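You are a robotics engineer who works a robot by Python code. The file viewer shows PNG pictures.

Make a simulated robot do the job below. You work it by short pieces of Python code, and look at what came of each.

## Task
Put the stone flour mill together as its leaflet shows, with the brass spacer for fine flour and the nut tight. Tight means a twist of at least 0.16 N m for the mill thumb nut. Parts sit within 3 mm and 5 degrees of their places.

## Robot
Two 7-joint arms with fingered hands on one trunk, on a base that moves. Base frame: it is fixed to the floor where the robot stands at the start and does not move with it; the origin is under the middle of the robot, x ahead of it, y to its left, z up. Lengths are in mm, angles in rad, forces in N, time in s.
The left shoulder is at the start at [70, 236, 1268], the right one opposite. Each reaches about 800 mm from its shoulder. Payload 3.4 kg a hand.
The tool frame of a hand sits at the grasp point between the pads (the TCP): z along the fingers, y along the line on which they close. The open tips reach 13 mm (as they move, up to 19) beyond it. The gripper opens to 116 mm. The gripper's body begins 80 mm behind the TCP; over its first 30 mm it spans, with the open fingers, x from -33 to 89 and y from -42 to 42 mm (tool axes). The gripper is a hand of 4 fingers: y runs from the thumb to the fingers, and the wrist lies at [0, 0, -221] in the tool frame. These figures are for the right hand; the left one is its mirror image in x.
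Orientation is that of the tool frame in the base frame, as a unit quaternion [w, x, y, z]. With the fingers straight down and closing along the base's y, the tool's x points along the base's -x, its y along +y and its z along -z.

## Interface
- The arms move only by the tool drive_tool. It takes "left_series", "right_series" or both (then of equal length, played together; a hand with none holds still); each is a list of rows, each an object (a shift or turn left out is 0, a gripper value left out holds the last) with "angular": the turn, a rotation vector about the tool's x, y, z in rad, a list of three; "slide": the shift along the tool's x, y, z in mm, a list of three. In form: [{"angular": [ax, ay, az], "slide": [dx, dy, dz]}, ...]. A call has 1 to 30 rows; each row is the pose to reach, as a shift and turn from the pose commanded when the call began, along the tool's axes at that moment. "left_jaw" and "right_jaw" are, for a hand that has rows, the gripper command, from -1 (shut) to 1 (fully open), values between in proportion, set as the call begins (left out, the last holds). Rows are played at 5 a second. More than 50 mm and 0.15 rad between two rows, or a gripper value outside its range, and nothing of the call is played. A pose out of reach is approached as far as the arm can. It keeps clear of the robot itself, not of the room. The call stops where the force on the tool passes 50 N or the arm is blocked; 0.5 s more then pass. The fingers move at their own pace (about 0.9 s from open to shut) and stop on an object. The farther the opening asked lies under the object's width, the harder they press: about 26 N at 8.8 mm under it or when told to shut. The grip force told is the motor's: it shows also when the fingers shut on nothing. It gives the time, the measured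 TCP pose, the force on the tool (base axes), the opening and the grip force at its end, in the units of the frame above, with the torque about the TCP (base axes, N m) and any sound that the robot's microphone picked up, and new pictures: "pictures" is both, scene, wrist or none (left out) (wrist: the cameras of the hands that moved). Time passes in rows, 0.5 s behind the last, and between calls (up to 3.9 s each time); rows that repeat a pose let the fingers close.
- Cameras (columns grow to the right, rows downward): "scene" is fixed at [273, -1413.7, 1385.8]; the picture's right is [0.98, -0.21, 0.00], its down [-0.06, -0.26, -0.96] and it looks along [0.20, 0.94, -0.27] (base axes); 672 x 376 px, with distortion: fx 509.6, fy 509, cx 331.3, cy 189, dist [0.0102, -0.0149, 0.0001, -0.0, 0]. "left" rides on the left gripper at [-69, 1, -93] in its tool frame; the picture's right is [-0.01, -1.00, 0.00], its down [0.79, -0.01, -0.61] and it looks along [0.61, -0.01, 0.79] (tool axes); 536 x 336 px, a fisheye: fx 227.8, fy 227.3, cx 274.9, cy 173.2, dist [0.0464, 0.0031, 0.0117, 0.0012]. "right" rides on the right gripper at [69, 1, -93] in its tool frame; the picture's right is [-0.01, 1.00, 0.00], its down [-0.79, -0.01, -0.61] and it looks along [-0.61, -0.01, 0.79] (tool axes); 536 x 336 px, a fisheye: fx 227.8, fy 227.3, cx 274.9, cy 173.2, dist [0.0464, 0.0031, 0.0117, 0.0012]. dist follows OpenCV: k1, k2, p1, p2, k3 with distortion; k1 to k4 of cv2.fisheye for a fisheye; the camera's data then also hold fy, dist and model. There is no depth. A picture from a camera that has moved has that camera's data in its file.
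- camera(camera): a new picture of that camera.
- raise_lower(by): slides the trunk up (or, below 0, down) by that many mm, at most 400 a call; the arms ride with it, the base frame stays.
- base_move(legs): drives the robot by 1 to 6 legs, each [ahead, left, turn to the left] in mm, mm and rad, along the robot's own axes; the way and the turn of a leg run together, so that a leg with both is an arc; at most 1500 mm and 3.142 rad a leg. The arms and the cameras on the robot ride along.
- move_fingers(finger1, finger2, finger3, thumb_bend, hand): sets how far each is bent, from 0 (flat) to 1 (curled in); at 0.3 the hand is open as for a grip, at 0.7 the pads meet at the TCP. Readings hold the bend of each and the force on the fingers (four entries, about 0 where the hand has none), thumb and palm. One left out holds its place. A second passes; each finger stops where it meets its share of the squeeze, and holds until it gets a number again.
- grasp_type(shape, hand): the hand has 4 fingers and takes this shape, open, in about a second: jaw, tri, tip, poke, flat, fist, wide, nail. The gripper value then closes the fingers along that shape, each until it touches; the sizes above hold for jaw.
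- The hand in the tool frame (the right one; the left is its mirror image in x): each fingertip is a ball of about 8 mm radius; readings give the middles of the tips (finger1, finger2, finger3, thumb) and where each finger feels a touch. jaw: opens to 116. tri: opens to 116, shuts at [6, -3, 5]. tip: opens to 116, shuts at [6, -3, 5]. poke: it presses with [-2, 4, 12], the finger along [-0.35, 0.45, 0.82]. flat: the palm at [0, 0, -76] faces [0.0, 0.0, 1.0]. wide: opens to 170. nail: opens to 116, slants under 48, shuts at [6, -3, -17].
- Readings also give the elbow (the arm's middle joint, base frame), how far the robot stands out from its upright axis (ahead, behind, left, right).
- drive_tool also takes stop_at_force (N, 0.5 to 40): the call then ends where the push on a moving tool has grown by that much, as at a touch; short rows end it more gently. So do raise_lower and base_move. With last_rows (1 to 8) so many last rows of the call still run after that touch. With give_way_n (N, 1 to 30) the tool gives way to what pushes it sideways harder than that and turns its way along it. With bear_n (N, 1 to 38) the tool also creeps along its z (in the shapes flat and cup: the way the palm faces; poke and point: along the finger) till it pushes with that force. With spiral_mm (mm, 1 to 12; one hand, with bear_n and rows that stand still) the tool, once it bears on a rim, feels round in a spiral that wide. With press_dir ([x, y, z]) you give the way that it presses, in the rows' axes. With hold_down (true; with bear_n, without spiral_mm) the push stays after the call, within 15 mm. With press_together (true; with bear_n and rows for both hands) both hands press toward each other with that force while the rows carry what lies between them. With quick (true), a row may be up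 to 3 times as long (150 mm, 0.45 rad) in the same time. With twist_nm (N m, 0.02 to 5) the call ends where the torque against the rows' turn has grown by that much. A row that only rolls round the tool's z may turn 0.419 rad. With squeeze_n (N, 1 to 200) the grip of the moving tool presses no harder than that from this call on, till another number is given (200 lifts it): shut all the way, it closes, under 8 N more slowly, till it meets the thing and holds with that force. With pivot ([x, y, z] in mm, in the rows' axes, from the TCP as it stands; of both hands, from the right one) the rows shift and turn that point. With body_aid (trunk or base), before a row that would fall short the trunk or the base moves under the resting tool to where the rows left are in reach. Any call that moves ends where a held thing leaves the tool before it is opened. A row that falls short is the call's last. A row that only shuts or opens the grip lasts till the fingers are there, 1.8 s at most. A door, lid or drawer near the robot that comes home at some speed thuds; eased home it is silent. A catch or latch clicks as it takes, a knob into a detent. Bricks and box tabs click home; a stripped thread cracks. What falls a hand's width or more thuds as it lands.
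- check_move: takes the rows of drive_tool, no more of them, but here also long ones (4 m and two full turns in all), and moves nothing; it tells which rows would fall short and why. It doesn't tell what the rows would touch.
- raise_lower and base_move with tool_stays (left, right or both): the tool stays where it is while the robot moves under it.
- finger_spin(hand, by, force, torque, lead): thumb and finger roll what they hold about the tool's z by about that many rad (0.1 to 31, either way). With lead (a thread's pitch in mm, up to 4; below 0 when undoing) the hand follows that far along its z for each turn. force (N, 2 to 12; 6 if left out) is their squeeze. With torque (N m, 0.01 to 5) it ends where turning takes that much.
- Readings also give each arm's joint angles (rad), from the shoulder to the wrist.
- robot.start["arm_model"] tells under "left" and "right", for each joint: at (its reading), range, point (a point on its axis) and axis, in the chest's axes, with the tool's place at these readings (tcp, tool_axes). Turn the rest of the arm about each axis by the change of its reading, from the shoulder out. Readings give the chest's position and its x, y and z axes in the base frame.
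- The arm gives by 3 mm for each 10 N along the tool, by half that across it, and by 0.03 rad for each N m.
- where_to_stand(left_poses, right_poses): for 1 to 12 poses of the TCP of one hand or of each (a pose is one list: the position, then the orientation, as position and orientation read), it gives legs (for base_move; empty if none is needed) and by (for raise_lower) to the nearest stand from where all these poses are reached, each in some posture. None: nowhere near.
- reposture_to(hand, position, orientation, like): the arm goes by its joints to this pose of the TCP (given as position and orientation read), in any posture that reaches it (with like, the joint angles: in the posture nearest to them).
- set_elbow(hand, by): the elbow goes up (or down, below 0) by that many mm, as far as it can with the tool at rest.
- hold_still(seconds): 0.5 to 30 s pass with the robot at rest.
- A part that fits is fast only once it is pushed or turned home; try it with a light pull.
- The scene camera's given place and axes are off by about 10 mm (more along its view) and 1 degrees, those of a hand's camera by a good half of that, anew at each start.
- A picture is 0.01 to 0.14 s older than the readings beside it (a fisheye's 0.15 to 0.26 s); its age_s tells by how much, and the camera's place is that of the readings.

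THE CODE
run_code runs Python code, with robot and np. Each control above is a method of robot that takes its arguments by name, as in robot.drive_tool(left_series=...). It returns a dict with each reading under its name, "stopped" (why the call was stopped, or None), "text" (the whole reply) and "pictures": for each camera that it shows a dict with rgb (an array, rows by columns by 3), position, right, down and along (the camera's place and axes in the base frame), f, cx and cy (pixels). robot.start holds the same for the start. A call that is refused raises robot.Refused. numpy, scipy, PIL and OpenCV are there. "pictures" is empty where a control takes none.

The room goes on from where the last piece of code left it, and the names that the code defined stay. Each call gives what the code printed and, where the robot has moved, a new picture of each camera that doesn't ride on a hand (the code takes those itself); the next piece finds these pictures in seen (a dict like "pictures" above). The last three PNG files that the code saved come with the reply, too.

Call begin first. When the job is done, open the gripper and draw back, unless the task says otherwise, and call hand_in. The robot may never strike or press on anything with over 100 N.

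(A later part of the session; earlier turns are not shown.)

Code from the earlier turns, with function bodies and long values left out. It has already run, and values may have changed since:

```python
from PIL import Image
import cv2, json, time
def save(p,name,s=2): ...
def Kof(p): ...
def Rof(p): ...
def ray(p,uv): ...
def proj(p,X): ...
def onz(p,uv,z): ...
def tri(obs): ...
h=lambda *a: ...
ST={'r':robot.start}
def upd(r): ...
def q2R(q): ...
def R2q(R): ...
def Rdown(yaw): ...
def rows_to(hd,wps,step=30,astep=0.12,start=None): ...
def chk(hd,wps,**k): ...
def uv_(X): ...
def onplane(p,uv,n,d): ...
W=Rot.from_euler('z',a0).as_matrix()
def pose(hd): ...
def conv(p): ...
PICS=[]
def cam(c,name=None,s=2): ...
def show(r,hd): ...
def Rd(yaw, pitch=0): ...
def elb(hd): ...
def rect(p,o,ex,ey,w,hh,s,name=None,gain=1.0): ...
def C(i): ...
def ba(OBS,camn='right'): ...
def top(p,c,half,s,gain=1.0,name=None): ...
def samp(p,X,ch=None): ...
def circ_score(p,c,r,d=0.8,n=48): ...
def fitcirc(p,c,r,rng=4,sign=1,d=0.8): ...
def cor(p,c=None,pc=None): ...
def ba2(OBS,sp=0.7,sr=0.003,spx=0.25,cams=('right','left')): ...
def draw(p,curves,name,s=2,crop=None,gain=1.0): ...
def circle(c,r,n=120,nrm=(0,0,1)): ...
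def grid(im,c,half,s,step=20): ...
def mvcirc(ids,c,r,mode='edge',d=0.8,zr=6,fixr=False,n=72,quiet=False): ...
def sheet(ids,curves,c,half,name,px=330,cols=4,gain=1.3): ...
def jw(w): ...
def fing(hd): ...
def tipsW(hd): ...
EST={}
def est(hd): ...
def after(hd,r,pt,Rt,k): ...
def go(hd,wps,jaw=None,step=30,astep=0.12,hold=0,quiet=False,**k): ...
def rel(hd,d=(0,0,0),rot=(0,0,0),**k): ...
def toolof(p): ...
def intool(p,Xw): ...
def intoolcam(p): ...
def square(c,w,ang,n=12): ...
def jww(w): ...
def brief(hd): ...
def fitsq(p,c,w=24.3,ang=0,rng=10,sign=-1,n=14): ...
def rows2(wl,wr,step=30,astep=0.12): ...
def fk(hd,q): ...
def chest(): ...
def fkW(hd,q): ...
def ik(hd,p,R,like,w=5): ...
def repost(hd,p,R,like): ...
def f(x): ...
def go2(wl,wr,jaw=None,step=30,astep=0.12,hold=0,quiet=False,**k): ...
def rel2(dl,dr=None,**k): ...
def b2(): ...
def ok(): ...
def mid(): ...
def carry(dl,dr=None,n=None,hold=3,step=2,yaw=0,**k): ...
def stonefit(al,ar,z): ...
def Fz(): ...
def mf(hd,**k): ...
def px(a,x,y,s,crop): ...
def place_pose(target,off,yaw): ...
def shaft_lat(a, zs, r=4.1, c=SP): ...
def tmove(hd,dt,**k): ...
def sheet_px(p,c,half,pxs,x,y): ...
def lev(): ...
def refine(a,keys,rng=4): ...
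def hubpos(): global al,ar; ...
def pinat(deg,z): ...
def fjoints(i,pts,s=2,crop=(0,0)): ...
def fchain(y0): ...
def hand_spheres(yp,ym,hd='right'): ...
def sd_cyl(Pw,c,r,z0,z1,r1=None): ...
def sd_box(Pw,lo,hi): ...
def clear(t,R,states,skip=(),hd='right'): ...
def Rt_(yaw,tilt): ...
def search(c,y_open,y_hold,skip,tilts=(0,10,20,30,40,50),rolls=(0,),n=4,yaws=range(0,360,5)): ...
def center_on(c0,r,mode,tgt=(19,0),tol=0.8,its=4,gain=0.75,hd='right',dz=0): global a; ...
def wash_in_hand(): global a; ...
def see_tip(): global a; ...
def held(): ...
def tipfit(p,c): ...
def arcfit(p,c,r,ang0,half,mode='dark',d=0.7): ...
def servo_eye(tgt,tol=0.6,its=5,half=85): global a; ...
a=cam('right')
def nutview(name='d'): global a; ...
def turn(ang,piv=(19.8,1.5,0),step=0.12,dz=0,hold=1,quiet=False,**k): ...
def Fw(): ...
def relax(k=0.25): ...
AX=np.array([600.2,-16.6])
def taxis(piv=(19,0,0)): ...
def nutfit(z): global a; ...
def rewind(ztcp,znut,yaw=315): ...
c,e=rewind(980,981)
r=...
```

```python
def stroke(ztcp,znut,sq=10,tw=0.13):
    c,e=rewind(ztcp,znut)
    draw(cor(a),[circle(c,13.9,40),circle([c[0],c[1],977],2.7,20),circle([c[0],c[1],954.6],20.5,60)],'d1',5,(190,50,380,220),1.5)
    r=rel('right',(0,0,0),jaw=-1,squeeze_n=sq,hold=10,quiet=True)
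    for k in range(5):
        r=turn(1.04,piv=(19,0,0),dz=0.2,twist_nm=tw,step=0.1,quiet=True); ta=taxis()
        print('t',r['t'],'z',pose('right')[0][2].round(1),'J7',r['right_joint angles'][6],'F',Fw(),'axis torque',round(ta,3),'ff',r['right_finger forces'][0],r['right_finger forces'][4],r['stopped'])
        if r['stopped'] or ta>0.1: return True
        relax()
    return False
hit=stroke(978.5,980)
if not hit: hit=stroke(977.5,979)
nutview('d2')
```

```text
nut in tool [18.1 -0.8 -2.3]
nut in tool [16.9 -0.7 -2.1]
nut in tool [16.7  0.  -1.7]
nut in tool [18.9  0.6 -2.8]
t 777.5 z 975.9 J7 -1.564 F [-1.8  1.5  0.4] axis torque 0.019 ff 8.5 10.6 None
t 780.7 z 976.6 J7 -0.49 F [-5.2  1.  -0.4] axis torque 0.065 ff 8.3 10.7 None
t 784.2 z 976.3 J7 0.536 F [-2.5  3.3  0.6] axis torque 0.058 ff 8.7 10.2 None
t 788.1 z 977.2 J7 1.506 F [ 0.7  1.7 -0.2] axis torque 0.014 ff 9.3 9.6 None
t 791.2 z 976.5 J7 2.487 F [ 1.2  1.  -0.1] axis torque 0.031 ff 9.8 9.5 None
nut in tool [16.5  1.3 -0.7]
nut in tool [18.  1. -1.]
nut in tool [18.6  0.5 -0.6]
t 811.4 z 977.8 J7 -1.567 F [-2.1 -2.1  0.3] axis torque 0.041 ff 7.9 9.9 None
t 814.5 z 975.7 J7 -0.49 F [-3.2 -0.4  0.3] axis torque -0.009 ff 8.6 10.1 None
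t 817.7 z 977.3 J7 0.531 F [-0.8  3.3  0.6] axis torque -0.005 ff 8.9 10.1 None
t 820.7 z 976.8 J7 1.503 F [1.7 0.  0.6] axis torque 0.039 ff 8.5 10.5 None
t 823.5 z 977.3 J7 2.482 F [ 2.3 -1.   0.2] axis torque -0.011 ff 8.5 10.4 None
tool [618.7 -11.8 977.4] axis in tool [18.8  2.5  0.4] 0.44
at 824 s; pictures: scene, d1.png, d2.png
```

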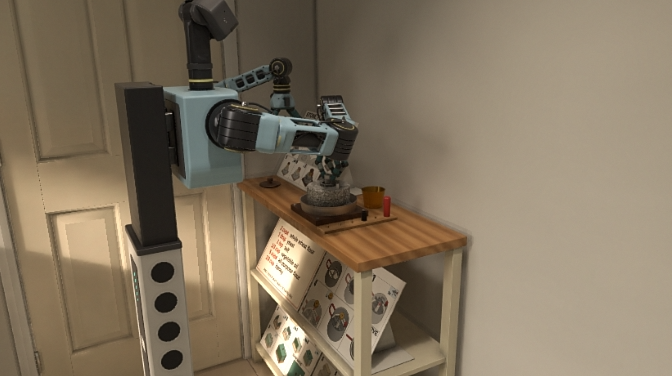

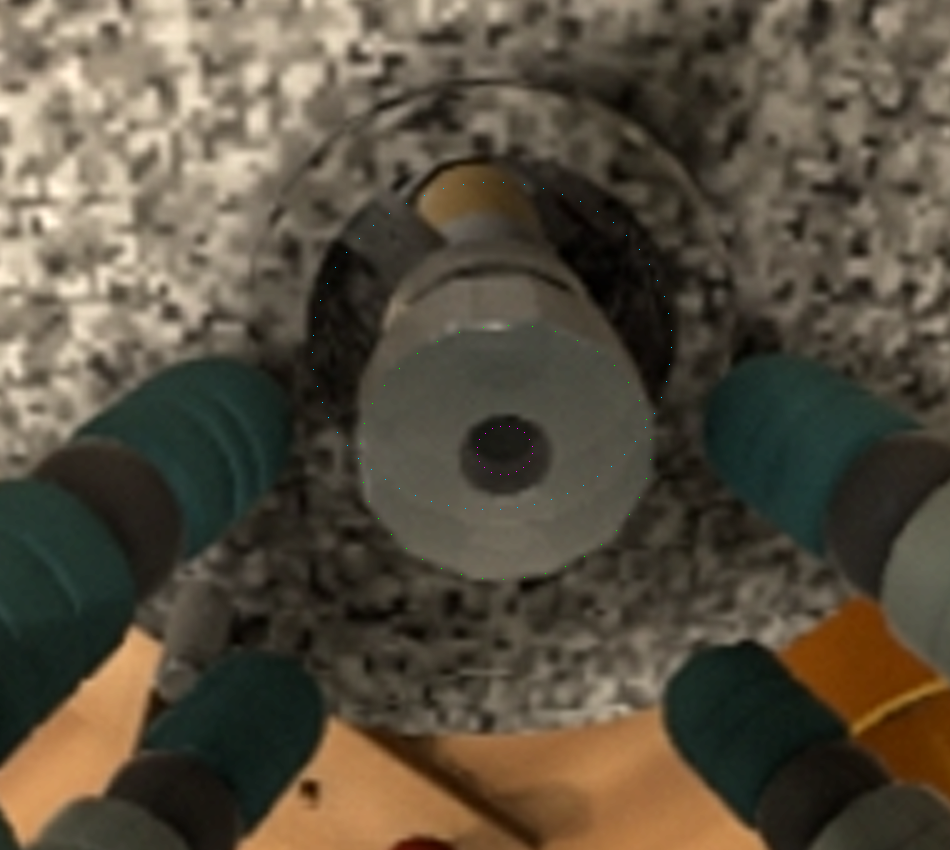

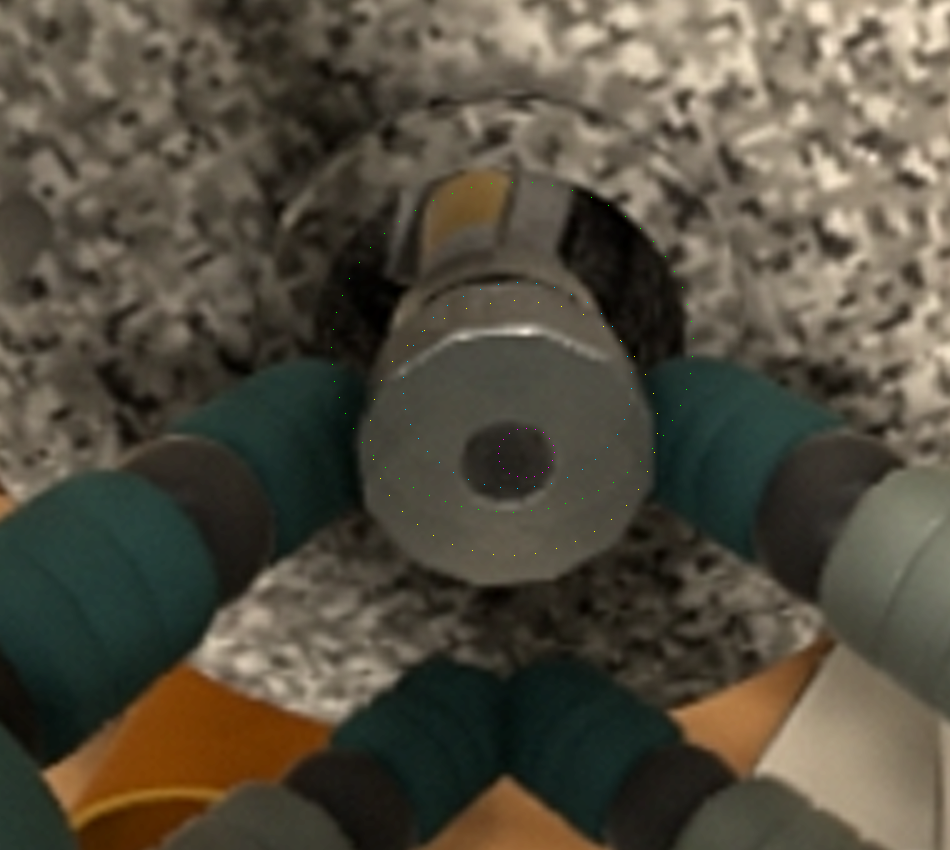

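```python
def nutz(a,z0=981):
    p=cor(a); t,R=toolof(a); ang=np.degrees(np.arctan2(R[1,0],R[0,0]))
    n=mvcirc([p],[AX[0],AX[1],z0],13.9,'edge',0.6,zr=0,fixr=True,quiet=True)
    c,s=arcfit(p,[n[0]+2*R[0,0],n[1]+2*R[1,0],954.6],20.5,ang,80)
    d=ray(p,proj(p,n[:3])); o=p['position']; k=((c-o)[:2]@d[:2])/(d[:2]@d[:2]); return round(float((o+k*d)[2]),1),round(float(s),2)
for q in PICS[-45:]:
    if q['cam']=='right':
        t,R=toolof(q); yw=np.degrees(np.arctan2(-R[0,1],R[1,1]))
        if abs(yw+45)<3 and t[2]<990: print(q['id'],t[2].round(1),nutz(q))
```

```text
170 985.8 (983.2, 0.7)
175 980.0 (985.7, 0.68)
176 979.2 (986.2, 0.73)
177 978.7 (985.6, 0.74)
178 979.7 (986.5, 0.72)
180 977.7 (983.9, 0.65)
181 977.9 (985.3, 0.63)
182 978.3 (985.5, 0.62)
183 977.2 (984.8, 0.7)
184 978.2 (983.4, 0.63)
185 977.9 (983.4, 0.69)
186 978.3 (983.9, 0.71)
at 824 s; pictures: none, as the robot has not moved
```

```python
hit=stroke(977.5,979); print(nutz(a))
if not hit: hit=stroke(976.5,978); print(nutz(a))
nutview('d2')
```

```text
nut in tool [18.1 -0.3 -2.1]
nut in tool [17.9 -0.  -1.9]
nut in tool [18.  -0.  -1.9]
nut in tool [19.1  0.1 -2.2]
t 845.3 z 975.7 J7 -1.571 F [ 1.9 -0.   0.2] axis torque 0.015 ff 10.1 8.4 None
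t 848.0 z 976.5 J7 -0.489 F [ 0.8 -1.7 -0.6] axis torque 0.026 ff 9.8 8.1 None
t 851.0 z 977.3 J7 0.536 F [-0.9 -3.   0. ] axis torque 0.033 ff 10.0 7.7 None
t 854.5 z 976.2 J7 1.499 F [-2.4  0.7 -0.2] axis torque 0.047 ff 10.1 8.0 None
t 858.8 z 976.8 J7 2.477 F [-1.7  2.7  0.1] axis torque 0.169 ff 10.0 7.9 None
(982.5, 0.67)
tool [617.8 -10.9 977.2] axis in tool [18.   2.4  0.2] 0.47
at 859 s; pictures: scene, d1.png, d2.png
```

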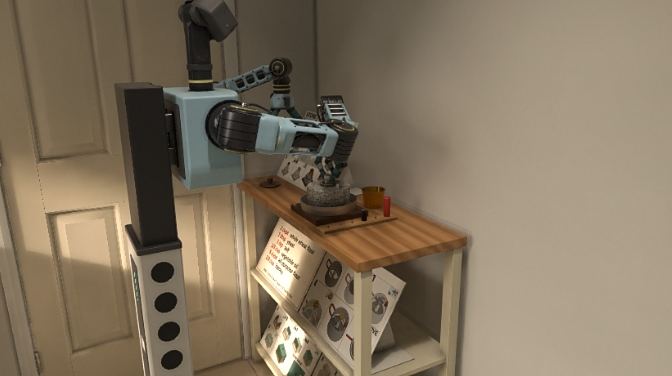

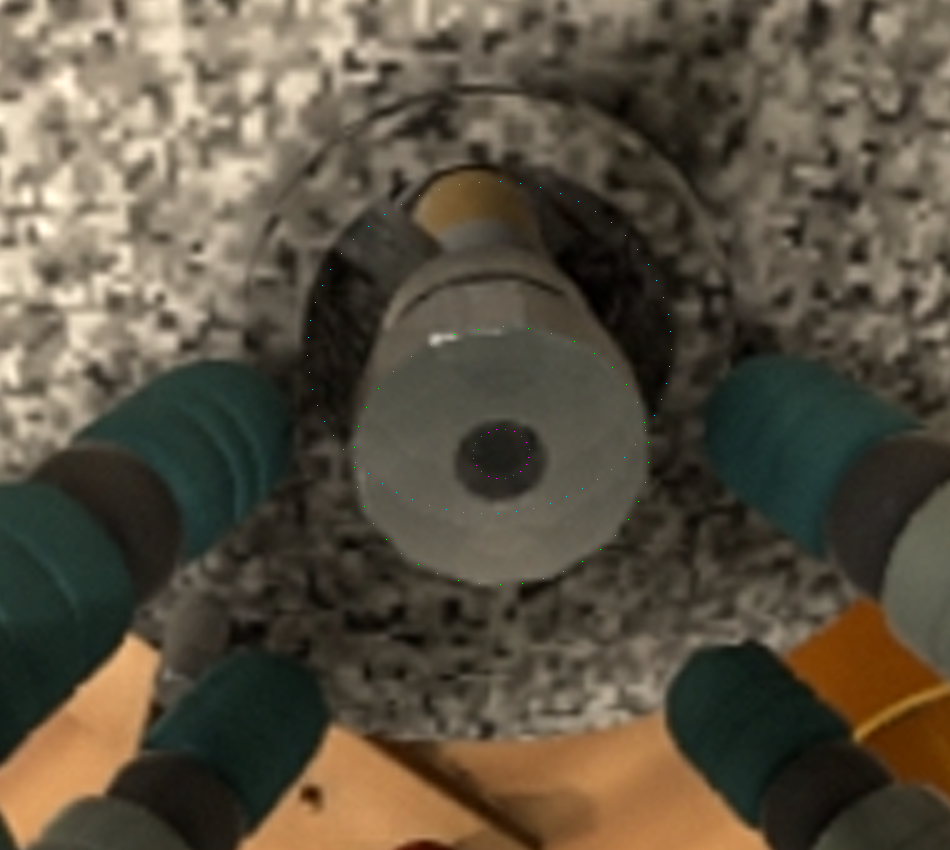

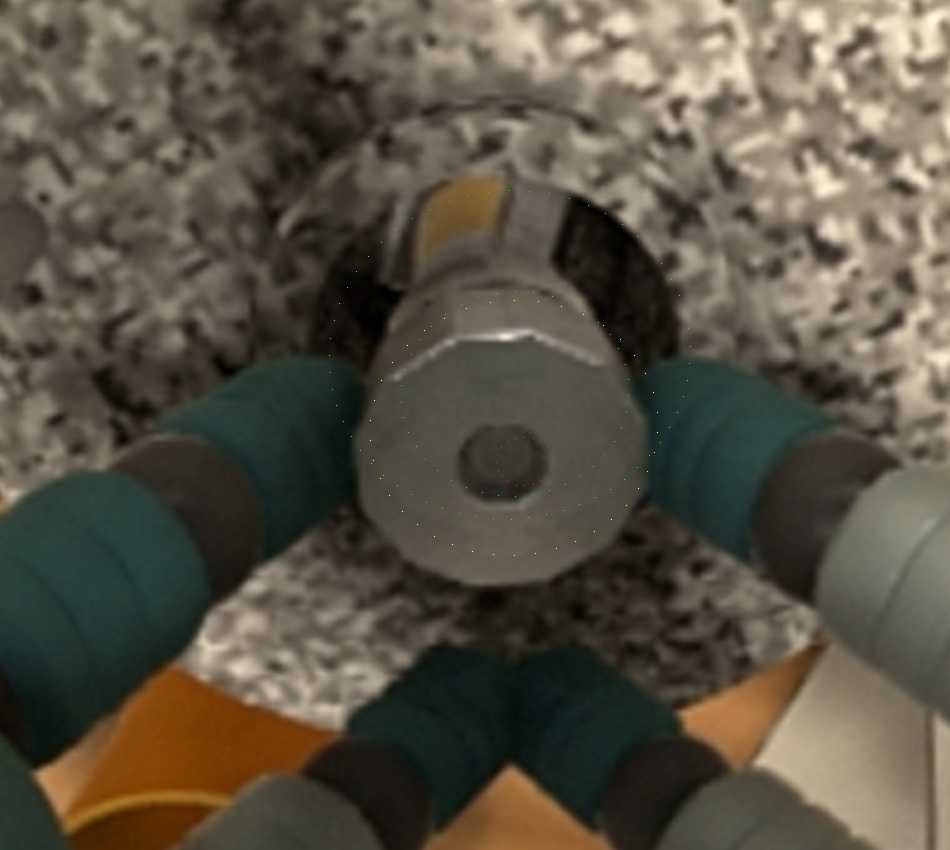

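```python
def meas(n=3):
    v=[]
    for k in range(n):
        r=upd(robot.hold_still(seconds=0.8)); v.append(taxis())
    return float(np.mean(v)),np.round(v,3).tolist()
print(meas(),Fw(),ST['r']['right_torque'])
c,e=rewind(976.5,979.5,yaw=200)
z0=meas(5); print('zero',z0)
r=rel('right',(0,0,0),jaw=-1,squeeze_n=9,hold=8,quiet=True)
r=rel('right',(0,0,0),jaw=-1,squeeze_n=22,hold=5); fing('right')
print(meas(),Fw())
nutview('d2')
```

```text
(0.11286798067057557, [0.1, 0.107, 0.132]) [-1.5  1.8 -0.4] [0.02, -0.03, 0.09]
nut in tool [19.9  0.8 -4.7]
nut in tool [20.   0.9 -4.6]
nut in tool [19.9  0.9 -4.5]
nut in tool [18.7  0.9 -4.2]
zero (-0.02378011340946698, [0.005, -0.009, -0.07, -0.042, -0.002])
right t 882.2 stop: None pos [584.7 -25.2 974. ] z [-0.002, -0.004, -1.0] yaw -160.0 F [-0.6  1.5 -0.4] T [-0.02, 0.02, 0.03] w 17.8 ff 22.2 J [1.42, 0.1, -1.43, 1.47, -1.73, 1.68, -0.57]
   > right joints allow a turn about the tool's z of: [3.665, -2.443]
bend [0.64, 0.72, 0.72, 0.61] ff [20.2, 0.0, 0.0, 0.0, 21.2, 0.0] tips [[18.9, 18.4, 3.6], [-19.8, 4.9, 3.0], [-18.7, -4.9, 3.8], [19.4, -18.7, 3.9]] {'right_touch': [[18.6, 13.3, 3.9], None, None, [18.5, -15.1, 4.4]]}
(0.013892820441994478, [0.003, 0.016, 0.023]) [-1.4  0.4  0.2]
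tool [584.3 -23.9 974.5] axis in tool [20.1  0.6 -2.6] 0.51
at 885 s; pictures: scene, d2.png
```

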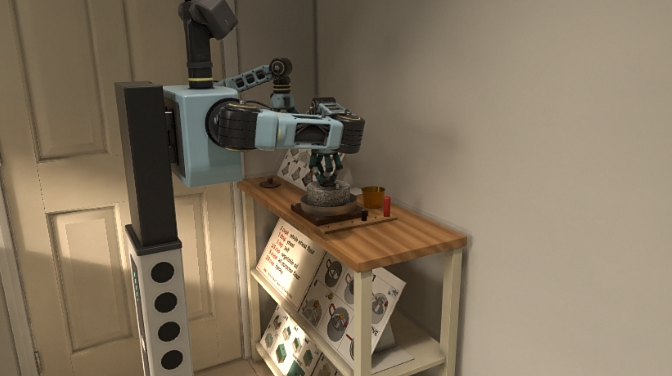

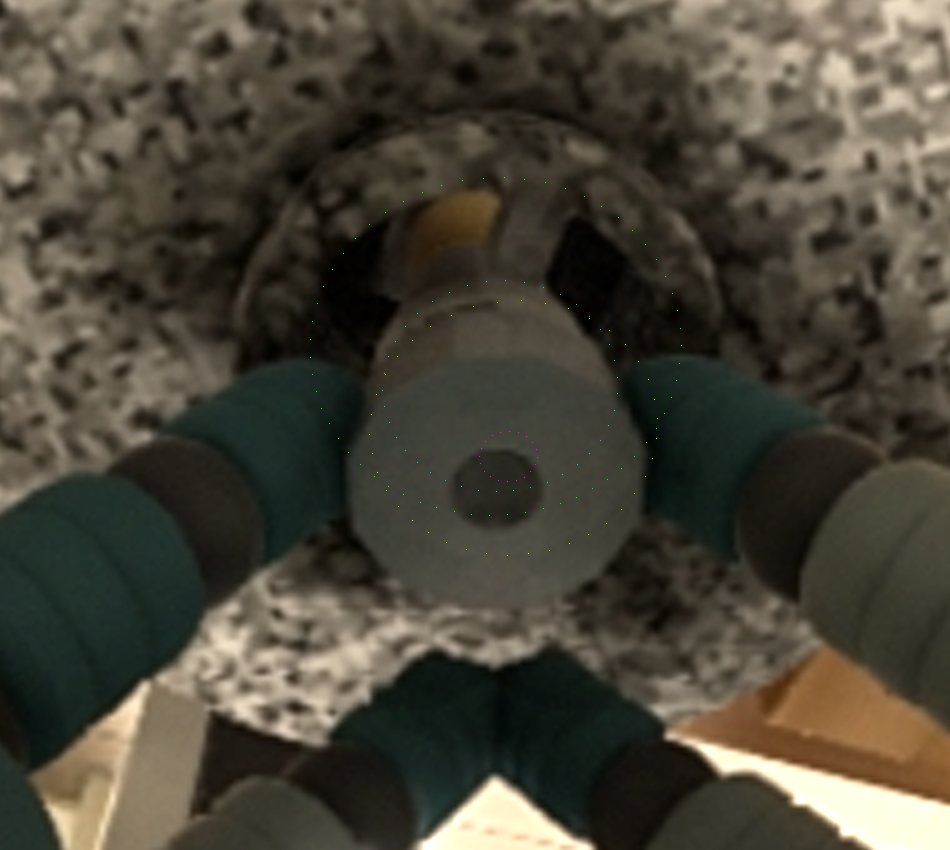

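```python
brief('right')
print(ST['r']['text'])
```

```text
t 884.6 z 974.0 F [-1.4  0.4  0.2] T [-0.05, 0.01, 0.04] w 17.8 ff [20.1, 0.0, 0.1, 0.1, 21.2, 0.0] tips [[18.4, 3.6], [4.9, 3.0], [-4.9, 3.8], [-18.7, 3.9]] touch [[13.5, 4.7], None, None, [-14.7, 3.6]] None
t: 884.6
left_position: [466.1, 395.8, 1087.2]
left_orientation: [0.001, 0.803, -0.596, 0.002]
left_ft_force: [0.0, 0.1, -0.1]
left_mean force: [-0.16, 0.12, -0.01]
left_torque: [0.0, 0.0, 0.03]
left_grip_width: 115.3
left_finger_force: 0.1
left_shape: jaw
left_bend: [0.3, 0.3, 0.3, 0.31]
left_finger forces: [0.1, 0.1, 0.0, 0.0, 0.0, 0.0]
left_fingertips: [[-19.4, 66.1, 4.7], [18.8, 65.8, 4.4], [19.4, -66.2, 5.3], [-17.7, -66.2, 4.9]]
left_joint angles: [1.452, 1.246, -1.098, 1.963, -1.464, 1.913, 0.724]
left_elbow: [193.7, 486.2, 1204.4]
right_position: [566.5, 146.8, 974.0]
right_orientation: [0.002, 0.948, 0.317, -0.001]
right_ft_force: [-1.5, 0.0, 0.2]
right_mean force: [-0.69, 0.72, -0.14]
right_torque: [-0.05, 0.0, 0.04]
right_grip_width: 17.8
right_finger_force: 22.1
right_shape: jaw
right_bend: [0.64, 0.72, 0.72, 0.61]
right_finger forces: [20.1, 0.0, 0.1, 0.1, 21.2, 0.0]
right_fingertips: [[18.9, 18.4, 3.6], [-19.8, 4.9, 3.0], [-18.7, -4.9, 3.8], [19.4, -18.7, 3.9]]
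right_touch: [[18.1, 13.5, 4.7], -, -, [19.2, -14.7, 3.6]]
right_joint angles: [1.422, 0.103, -1.429, 1.473, -1.733, 1.681, -0.569]
right_elbow: [560.2, -156.5, 1168.3]
trunk travel left (down, up): [-709.0, 231.0]
robot x, y, heading: [162.8, -33.5, 0.296]
stands out: [533.0, 263.0, 559.0, 298.0]
chest position: [165.6, -30.3, 1205.4]
chest axes: [[0.9558, 0.294, -0.0029], [-0.294, 0.9558, -0.0017], [0.0022, 0.0025, 1.0]]
at 885 s; pictures: none, as the robot has not moved
```

```python
print('zero',meas(3))
for k in range(6):
    r=turn(0.04,piv=(19,0,0),step=0.04,quiet=True)
    m=meas(2)
    print(k,'J7',ST['r']['right_joint angles'][6],m,'F',Fw().round(1),'ff',ST['r']['right_finger forces'],ST['r'].get('right_touch'),r.get('sound'),r['stopped'])
    if m[0]>0.2: break
```

```text
zero (0.013535843346363782, [0.005, 0.029, 0.007])
0 J7 -0.527 (0.042281729429009075, [0.051, 0.034]) F [ 0.3 -1.8 -2.5] ff [21.4, 0.1, 0.0, 0.0, 19.2, 0.0] [[17.8, 13.2, 4.2], None, None, [18.0, -14.9, 4.0]] None None
1 J7 -0.497 (0.15748285569396406, [0.117, 0.198]) F [-0.9 -2.3 -2.7] ff [21.3, 0.0, 0.0, 0.0, 20.3, 0.1] [[18.0, 13.3, 3.4], None, None, [18.7, -15.0, 3.9]] None None
2 J7 -0.452 (0.19438448923541418, [0.188, 0.201]) F [-0.3 -1.2 -1.8] ff [21.9, 0.0, 0.0, 0.0, 20.9, 0.1] [[18.8, 13.0, 3.8], None, None, [18.4, -14.4, 4.7]] None None
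3 J7 -0.415 (0.22102790935242883, [0.252, 0.19]) F [ 0.1 -1.1 -1.1] ff [22.5, 0.0, 0.0, 0.0, 21.1, 0.0] [[18.1, 13.5, 3.7], None, None, [19.2, -14.8, 3.6]] None None
at 897 s; pictures: scene
```

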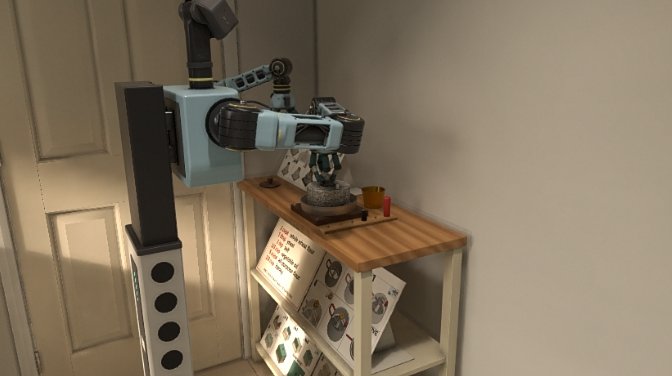

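```python
print('now',meas(5))
for k in range(3):
    r=turn(0.04,piv=(19,0,0),step=0.04,quiet=True)
    m=meas(4)
    print(k,'J7',ST['r']['right_joint angles'][6],m,'F',Fw().round(1),'ff',ST['r']['right_finger forces'],ST['r'].get('right_touch'),r.get('sound'),r['stopped'])
    if m[0]>0.245: break
a=cam('right','d',2)
```

```text
now (0.21962606924138672, [0.231, 0.251, 0.184, 0.196, 0.236])
0 J7 -0.365 (-0.015602422348675943, [-0.047, 0.005, -0.016, -0.003]) F [ 2.4 -1.6 -1.9] ff [20.6, 0.0, 0.0, 0.0, 18.3, 0.1] [[18.3, 13.2, 4.5], None, None, [17.6, -13.7, 4.0]] None None
1 J7 -0.33 (-0.00568192813820804, [-0.01, -0.01, -0.022, 0.019]) F [ 2.8 -2.8 -0.7] ff [20.5, 0.0, 0.0, 0.0, 18.4, 0.0] [[18.5, 13.4, 3.9], None, None, [17.0, -14.1, 3.7]] None None
2 J7 -0.286 (0.06427040449660448, [0.081, 0.055, 0.097, 0.024]) F [ 6.5 -1.4 -2.1] ff [21.3, 0.0, 0.0, 0.0, 18.2, 0.0] [[16.9, 12.6, 3.6], None, None, [17.5, -14.5, 3.5]] None None
pic 198 right [ 653.8  -15.2 1069.4]
at 914 s; pictures: scene, d.png
```

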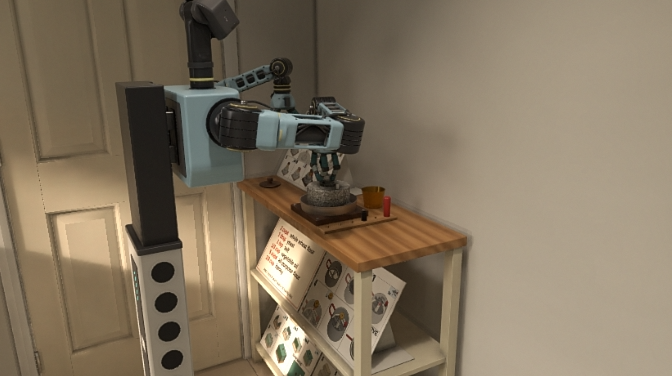

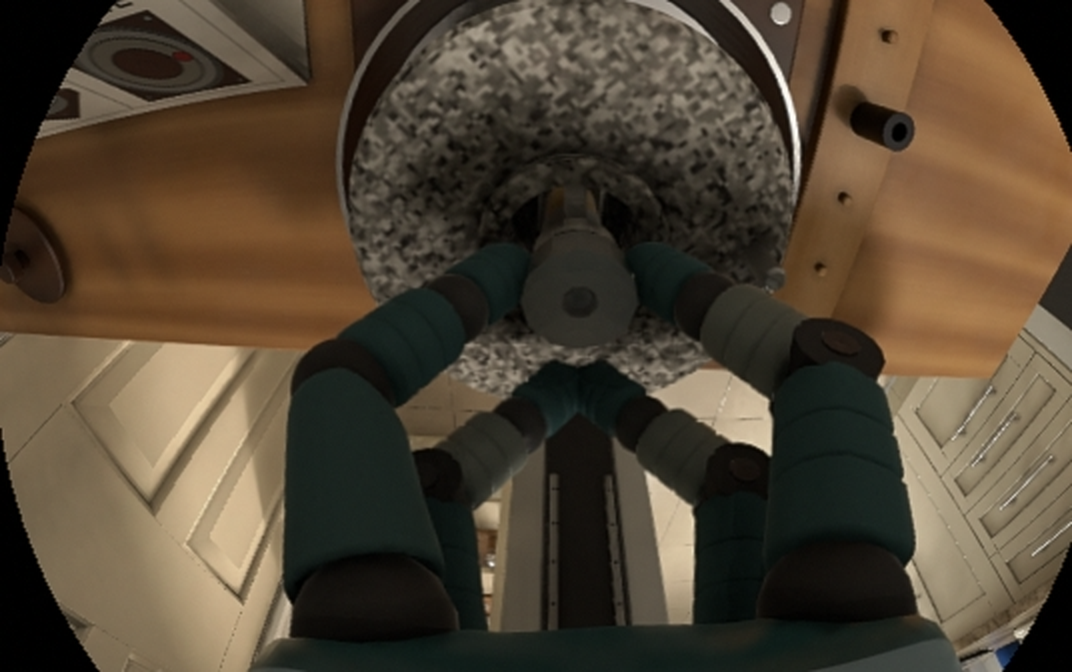

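```python
print([k for k in ST['r'].keys()]); print(ST.keys())
print(r['text'])
px(a,290,145,8,60) if False else None
draw(cor(a),[],'d1',8,(230,80,350,200),2.0)
b=PICS[-2]; print(b['id'],b['cam'],b['tool'][0])
draw(cor(b),[],'d2',8,(230,80,350,200),2.0)
```

```text
['stopped', 'text', 't', 'left_position', 'left_orientation', 'left_ft_force', 'left_mean force', 'left_torque', 'left_grip_width', 'left_finger_force', 'left_shape', 'left_bend', 'left_finger forces', 'left_fingertips', 'left_joint angles', 'left_elbow', 'right_position', 'right_orientation', 'right_ft_force', 'right_mean force', 'right_torque', 'right_grip_width', 'right_finger_force', 'right_shape', 'right_bend', 'right_finger forces', 'right_fingertips', 'right_touch', 'right_joint angles', 'right_elbow', 'trunk travel left (down, up)', 'robot x, y, heading', 'stands out', 'chest position', 'chest axes', 'pictures']
dict_keys(['r'])
t: 910.3
left_position: [467.5, 395.2, 1088.1]
left_orientation: [0.001, 0.803, -0.596, 0.002]
left_ft_force: [-0.2, -0.7, -0.2]
left_torque: [-0.02, 0.02, 0.03]
left_grip_width: 115.3
left_finger_force: 0.2
left_shape: jaw
left_bend: [0.3, 0.3, 0.3, 0.31]
left_finger forces: [0.1, 0.0, 0.1, 0.0, 0.1, 0.0]
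left_fingertips: [[-19.4, 66.1, 4.7], [18.8, 65.8, 4.4], [19.4, -66.2, 5.3], [-17.7, -66.2, 4.9]]
left_joint angles: [1.452, 1.25, -1.098, 1.967, -1.463, 1.913, 0.724]
left_elbow: [194.0, 485.7, 1208.5]
right_position: [566.3, 153.1, 975.3]
right_orientation: [-0.002, 0.984, 0.181, 0.0]
right_ft_force: [6.3, -0.9, -1.8]
right_torque: [0.01, 0.08, 0.05]
right_grip_width: 16.1
right_finger_force: 22.2
right_shape: jaw
right_bend: [0.64, 0.72, 0.72, 0.62]
right_finger forces: [21.2, 0.0, 0.1, 0.0, 18.0, 0.0]
right_fingertips: [[18.9, 18.4, 3.6], [-19.8, 4.9, 3.0], [-18.7, -4.9, 3.8], [19.0, -19.3, 4.1]]
right_touch: [[17.5, 13.2, 3.8], -, -, [16.7, -14.2, 4.0]]
right_joint angles: [1.417, 0.087, -1.419, 1.461, -1.742, 1.684, -0.286]
right_elbow: [558.4, -151.7, 1170.4]
right joints allow a turn about the tool's z of: [3.316, -2.618]
trunk travel left (down, up): [-709.0, 231.0]
robot x, y, heading: [162.8, -33.4, 0.296]
stands out: [537.0, 263.0, 559.0, 297.0]
chest position: [167.4, -30.3, 1204.4]
chest axes: [[0.9558, 0.294, -0.0046], [-0.294, 0.9558, -0.0012], [0.004, 0.0025, 1.0]]
197 right [584.7 -25.2 974. ]
at 914 s; pictures: d1.png, d2.png
```

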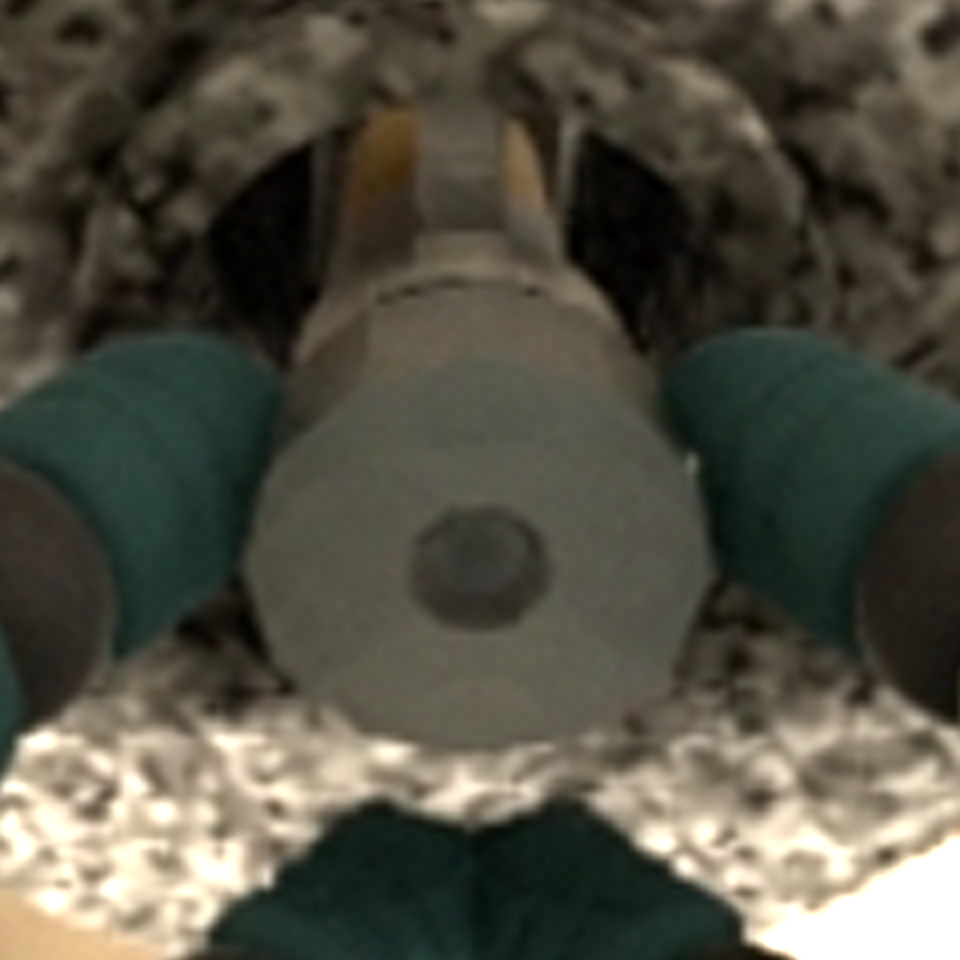

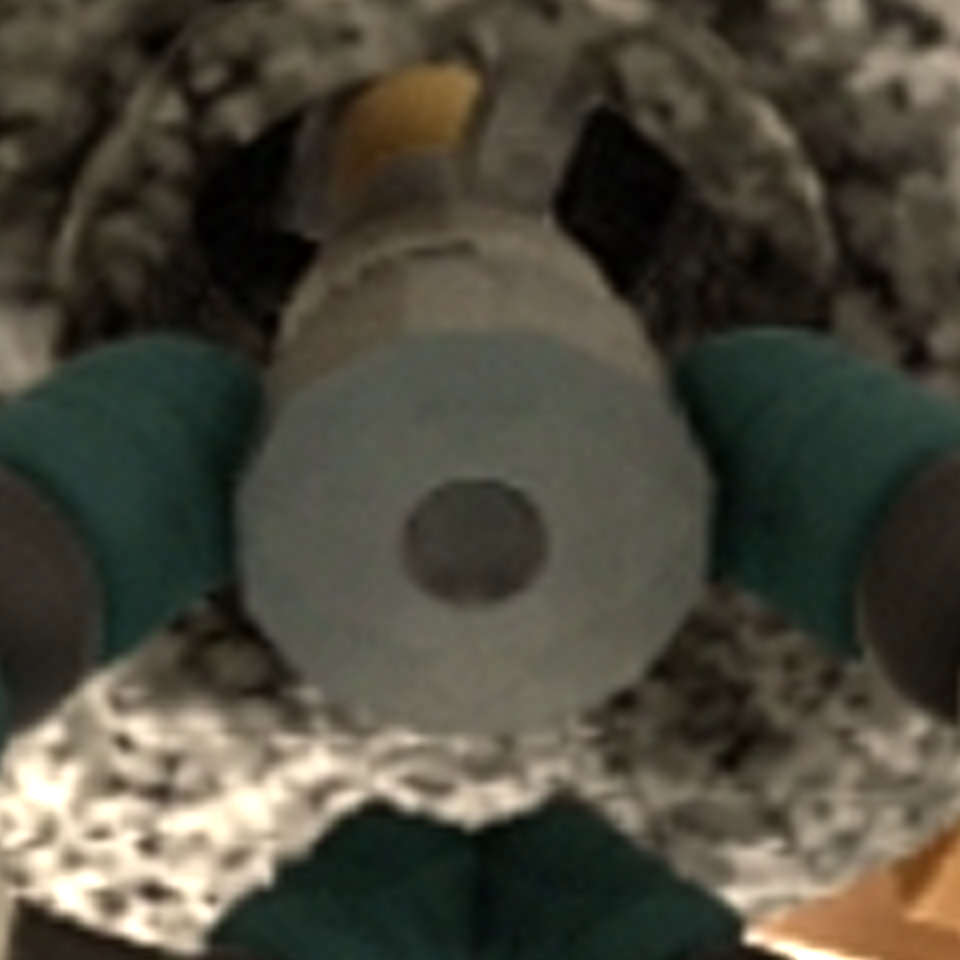

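```python
from scipy.optimize import least_squares, minimize
from scipy.ndimage import map_coordinates, gaussian_filter
def poly12(c,r,ph,n=5):
    V=np.array([[c[0]+r*np.cos(ph+i*np.pi/6),c[1]+r*np.sin(ph+i*np.pi/6),c[2]] for i in range(13)])
    return np.concatenate([V[i]+(V[i+1]-V[i])*np.linspace(0,1,n,endpoint=False)[:,None] for i in range(12)])
def topimg(p,c,half=20,res=20):
    g=np.arange(-half*res,half*res)/res
    U,V=np.meshgrid(-g,-g,indexing='ij')
    P=np.stack([c[0]+U,c[1]+V,np.full_like(U,c[2])],-1).reshape(-1,3)
    uv=proj(p,P).reshape(len(g),len(g),2).astype(np.float32)
    return cv2.remap(p['rgb'],uv[...,0],uv[...,1],cv2.INTER_CUBIC)
ims=[]
for q in (PICS[197],PICS[198]):
    im=topimg(cor(q),[600.2,-16.5,981],22,12); ims.append(np.clip(im*2.2,0,255).astype(np.uint8))
Image.fromarray(np.concatenate(ims,1)).save('d1.png')
```

```text
at 914 s; pictures: d1.png
```

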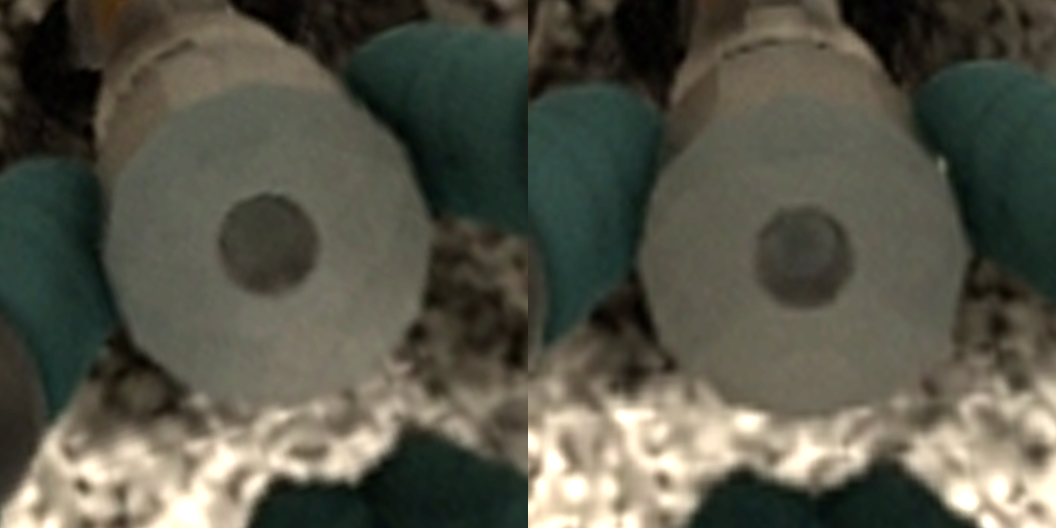

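```python
def extra(r):
    out=[]
    for l in r['text'].split('\n'):
        k=l.split(':')[0]
        if not (k.startswith('left_') or k.startswith('right_') or k in('t','trunk travel left (down, up)','robot x, y, heading','stands out','chest position','chest axes') or l.startswith('at ') or 'joints allow' in l): out.append(l)
    return out
LOG=[]
def upd(r):
    if 'left_position' in r: ST['r']=r
    e=extra(r)
    if e: LOG.append((r.get('t'),e)); print('   !!',e)
    return r
EST.clear()
c,e=rewind(974,981,yaw=207)
print(c,e); brief('right')
draw(cor(a),[],'d1',8,(230,80,350,200),2.0)
```

```text
nut in tool [23.1  1.4 -5.6]
nut in tool [21.6  0.4 -5.5]
nut in tool [19.2  0.5 -6.3]
[602.4 -16.1 981. ] [19.2  0.5 -6.3]
t 922.0 z 973.7 F [-0.1  0.4 -1.5] T [-0.01, 0.01, 0.03] w 40.9 ff [0.1, 0.0, 0.1, 0.0, 0.0, 0.0] tips [[28.6, 5.0], [27.8, 3.5], [-27.5, 5.2], [-28.6, 3.7]] touch [] None
at 922 s; pictures: scene, d1.png
```

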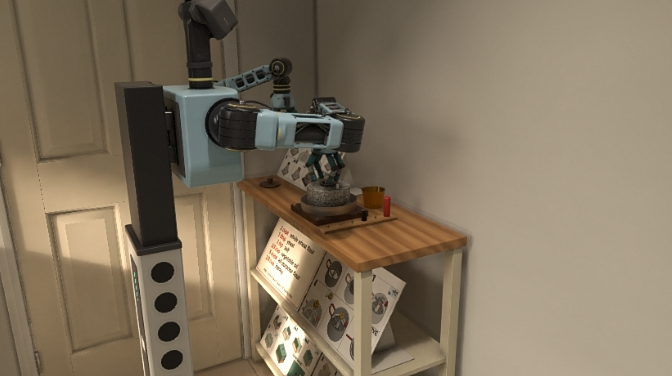

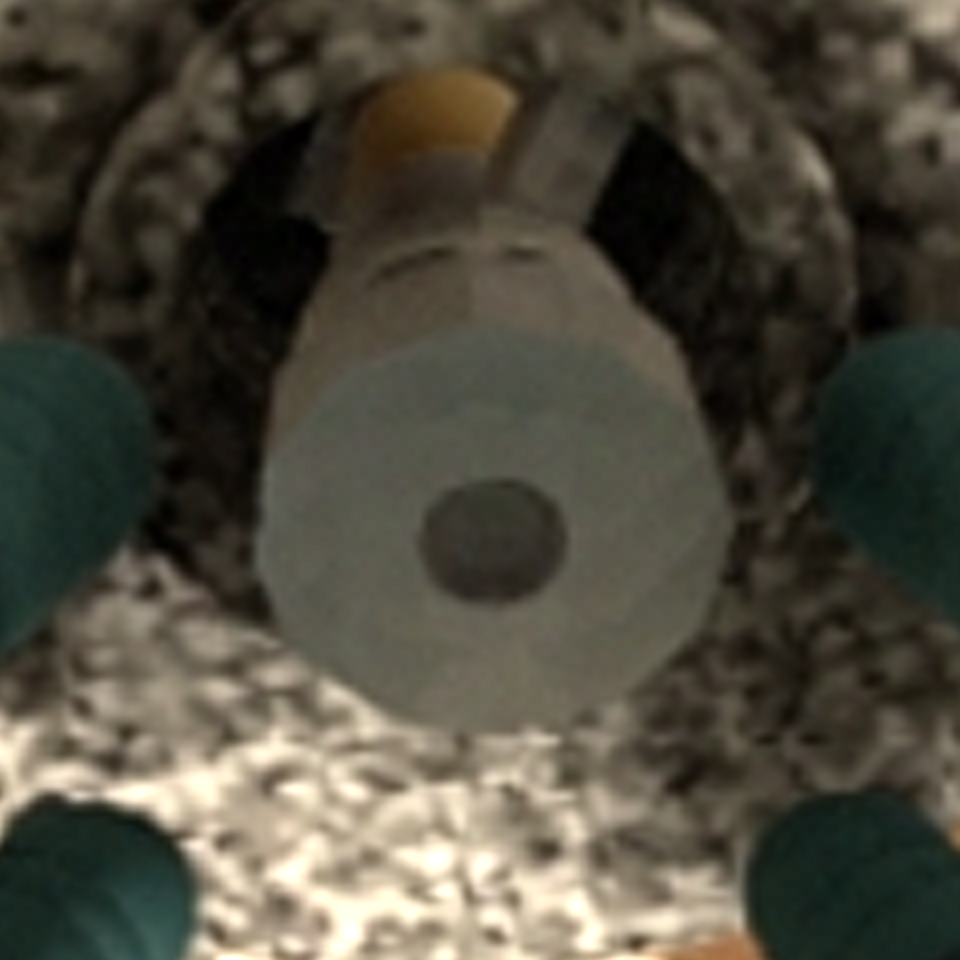

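```python
print('zero (open)',meas(4))
r=rel('right',(0,0,0),jaw=-1,squeeze_n=10,hold=9,quiet=True); brief('right')
r=rel('right',(0,0,0),jaw=-1,squeeze_n=26,hold=5,quiet=True); brief('right')
print(meas(2))
for k in range(12):
    r=turn(0.035,piv=(19,0,0),step=0.04,quiet=True)
    m=meas(2)
    print(k,'J7',ST['r']['right_joint angles'][6],m,'F',Fw().round(1),'ff',ST['r']['right_finger forces'][0],ST['r']['right_finger forces'][4],ST['r'].get('right_touch'),r['stopped'])
    if m[0]>0.2: break
print(meas(5))
a=cam('right'); draw(cor(a),[],'d1',8,(230,80,350,200),2.0)
```

```text
zero (open) (0.008227703371651721, [-0.008, 0.03, 0.009, 0.002])
t 928.2 z 973.4 F [1.6 0.5 0.6] T [-0.04, 0.02, -0.02] w 15.8 ff [10.0, 0.0, 0.0, 0.0, 9.2, 0.0] tips [[18.7, 4.8], [6.0, 4.2], [-3.6, 3.9], [-18.9, 5.0]] touch [[13.8, 5.3], None, None, [-13.7, 4.6]] None
t 929.5 z 973.0 F [ 2.6  1.  -0.5] T [-0.04, -0.01, 0.09] w 16.0 ff [23.8, 0.2, 0.1, 0.0, 23.2, 0.0] tips [[18.6, 4.3], [6.7, 3.4], [-2.7, 4.6], [-18.3, 2.6]] touch [[14.4, 4.4], None, None, [-13.3, 3.5]] None
(0.0860876349806692, [0.093, 0.079])
0 J7 -0.66 (0.08887096202399958, [0.092, 0.086]) F [3.7 0.9 0.1] ff 25.8 23.8 [[18.0, 14.0, 3.6], None, None, [17.9, -14.1, 4.1]] None
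1 J7 -0.618 (0.03289849550180647, [0.032, 0.034]) F [ 1.9 -1.7 -0.8] ff 18.5 17.6 [[19.0, 13.7, 4.3], None, None, [18.0, -14.0, 3.5]] None
2 J7 -0.581 (0.05470191339899351, [0.059, 0.05]) F [ 2.6 -1.8  0.7] ff 25.2 23.2 [[19.1, 13.9, 4.0], None, None, [17.7, -13.7, 3.8]] None
3 J7 -0.553 (0.1027842805943672, [0.111, 0.094]) F [ 1.1 -4.3  0.4] ff 26.4 22.3 [[19.3, 13.9, 4.0], None, None, [17.7, -14.9, 4.0]] None
4 J7 -0.52 (0.14655811655940365, [0.143, 0.15]) F [ 0.5 -2.  -0.9] ff 25.4 23.0 [[18.9, 13.5, 4.3], None, None, [17.7, -14.8, 4.0]] None
5 J7 -0.49 (0.2055898338484505, [0.202, 0.209]) F [ 0.9 -0.8 -0.9] ff 25.5 23.2 [[17.5, 13.7, 3.7], None, None, [18.4, -14.6, 4.3]] None
(0.20702563020263381, [0.208, 0.193, 0.208, 0.221, 0.206])
at 949 s; pictures: scene, d1.png
```

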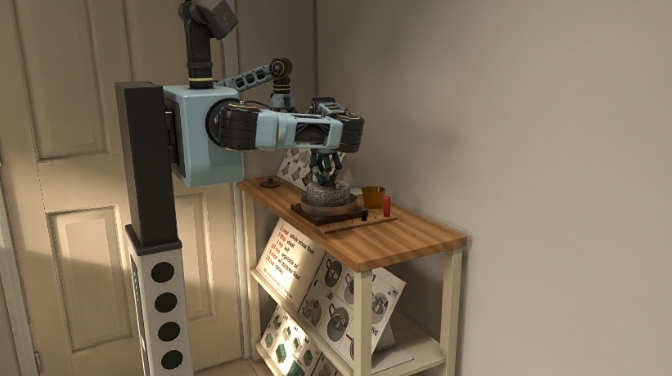

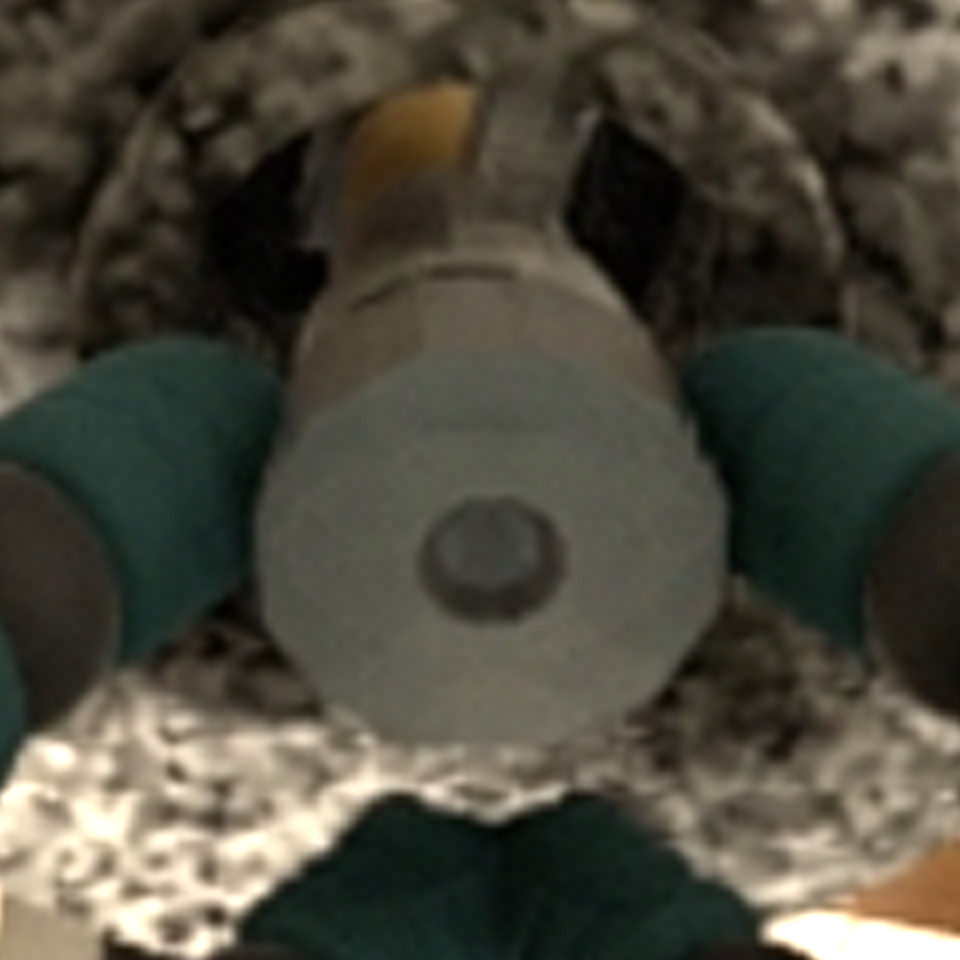

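```python
for k in range(2):
    r=turn(0.03,piv=(19,0,0),step=0.04,quiet=True)
    m=meas(4)
    print(k,'J7',ST['r']['right_joint angles'][6],m,'F',Fw().round(1),'ff',ST['r']['right_finger forces'][0],ST['r']['right_finger forces'][4],ST['r'].get('right_touch'),r['stopped'])
    if m[0]>0.225 or m[0]<0.17: break
print(LOG)
```

```text
0 J7 -0.463 (0.21561669724825686, [0.231, 0.22, 0.216, 0.196]) F [ 0.9 -2.3 -0.9] ff 26.3 23.9 [[18.5, 14.2, 3.5], None, None, [19.3, -14.3, 4.2]] None
1 J7 -0.429 (0.24310012141680296, [0.256, 0.262, 0.227, 0.226]) F [-0.2 -3.1 -1.2] ff 26.7 23.5 [[17.6, 14.3, 3.0], None, None, [18.8, -13.5, 4.0]] None
[]
at 958 s; pictures: scene
```

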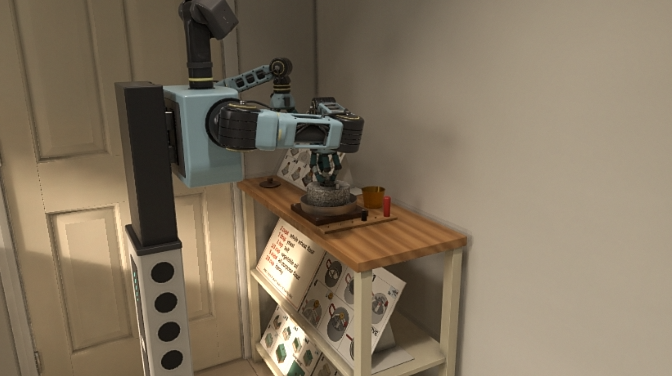

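```python
r=rel('right',(0,0,0),jaw=jw(50),hold=5,quiet=True); brief('right')
a=cam('right'); draw(cor(a),[],'d1',8,(230,80,350,200),2.0)
r=rel('right',(0,0,60),step=15)
r=go('right',[(np.array([690,-15,1030.]),Rd(180))],jaw=1,hold=2)
a=cam('right','d2'); H1=a['id']; print(elb('right'))
```

```text
t 960.0 z 975.2 F [-0.2  0.3  0.8] T [0.0, -0.02, -0.01] w 50.7 ff [0.1, 0.1, 0.0, 0.0, 0.0, 0.1] tips [[34.2, 4.3], [32.7, 5.3], [-32.4, 5.2], [-33.5, 4.1]] touch [] None
right t 961.3 stop: None pos [ 585.   -17.9 1035.9] z [-0.004, -0.002, -1.0] yaw -168.4 F [ 0.6  0.6 -0.4] T [-0.02, -0.01, 0.0] w 50.7 ff 0.0 J [1.52, 0.06, -1.35, 1.43, -1.65, 1.78, -0.42]
   > right joints allow a turn about the tool's z of: [3.491, -2.443]
right t 962.9 stop: None pos [ 689.6  -15.1 1030. ] z [0.0, 0.002, -1.0] yaw 179.9 F [-0.   0.6 -0.6] T [0.0, -0.03, 0.04] w 114.6 ff 0.0 J [1.59, -0.18, -1.38, 0.74, -1.7, 1.7, -0.66]
   > right joints allow a turn about the tool's z of: [3.665, -2.269]
pic 204 right [ 758.3  -15.8 1125.7]
[ 479.4 -238.9 1216.7]
at 963 s; pictures: scene, d1.png, d2.png
```

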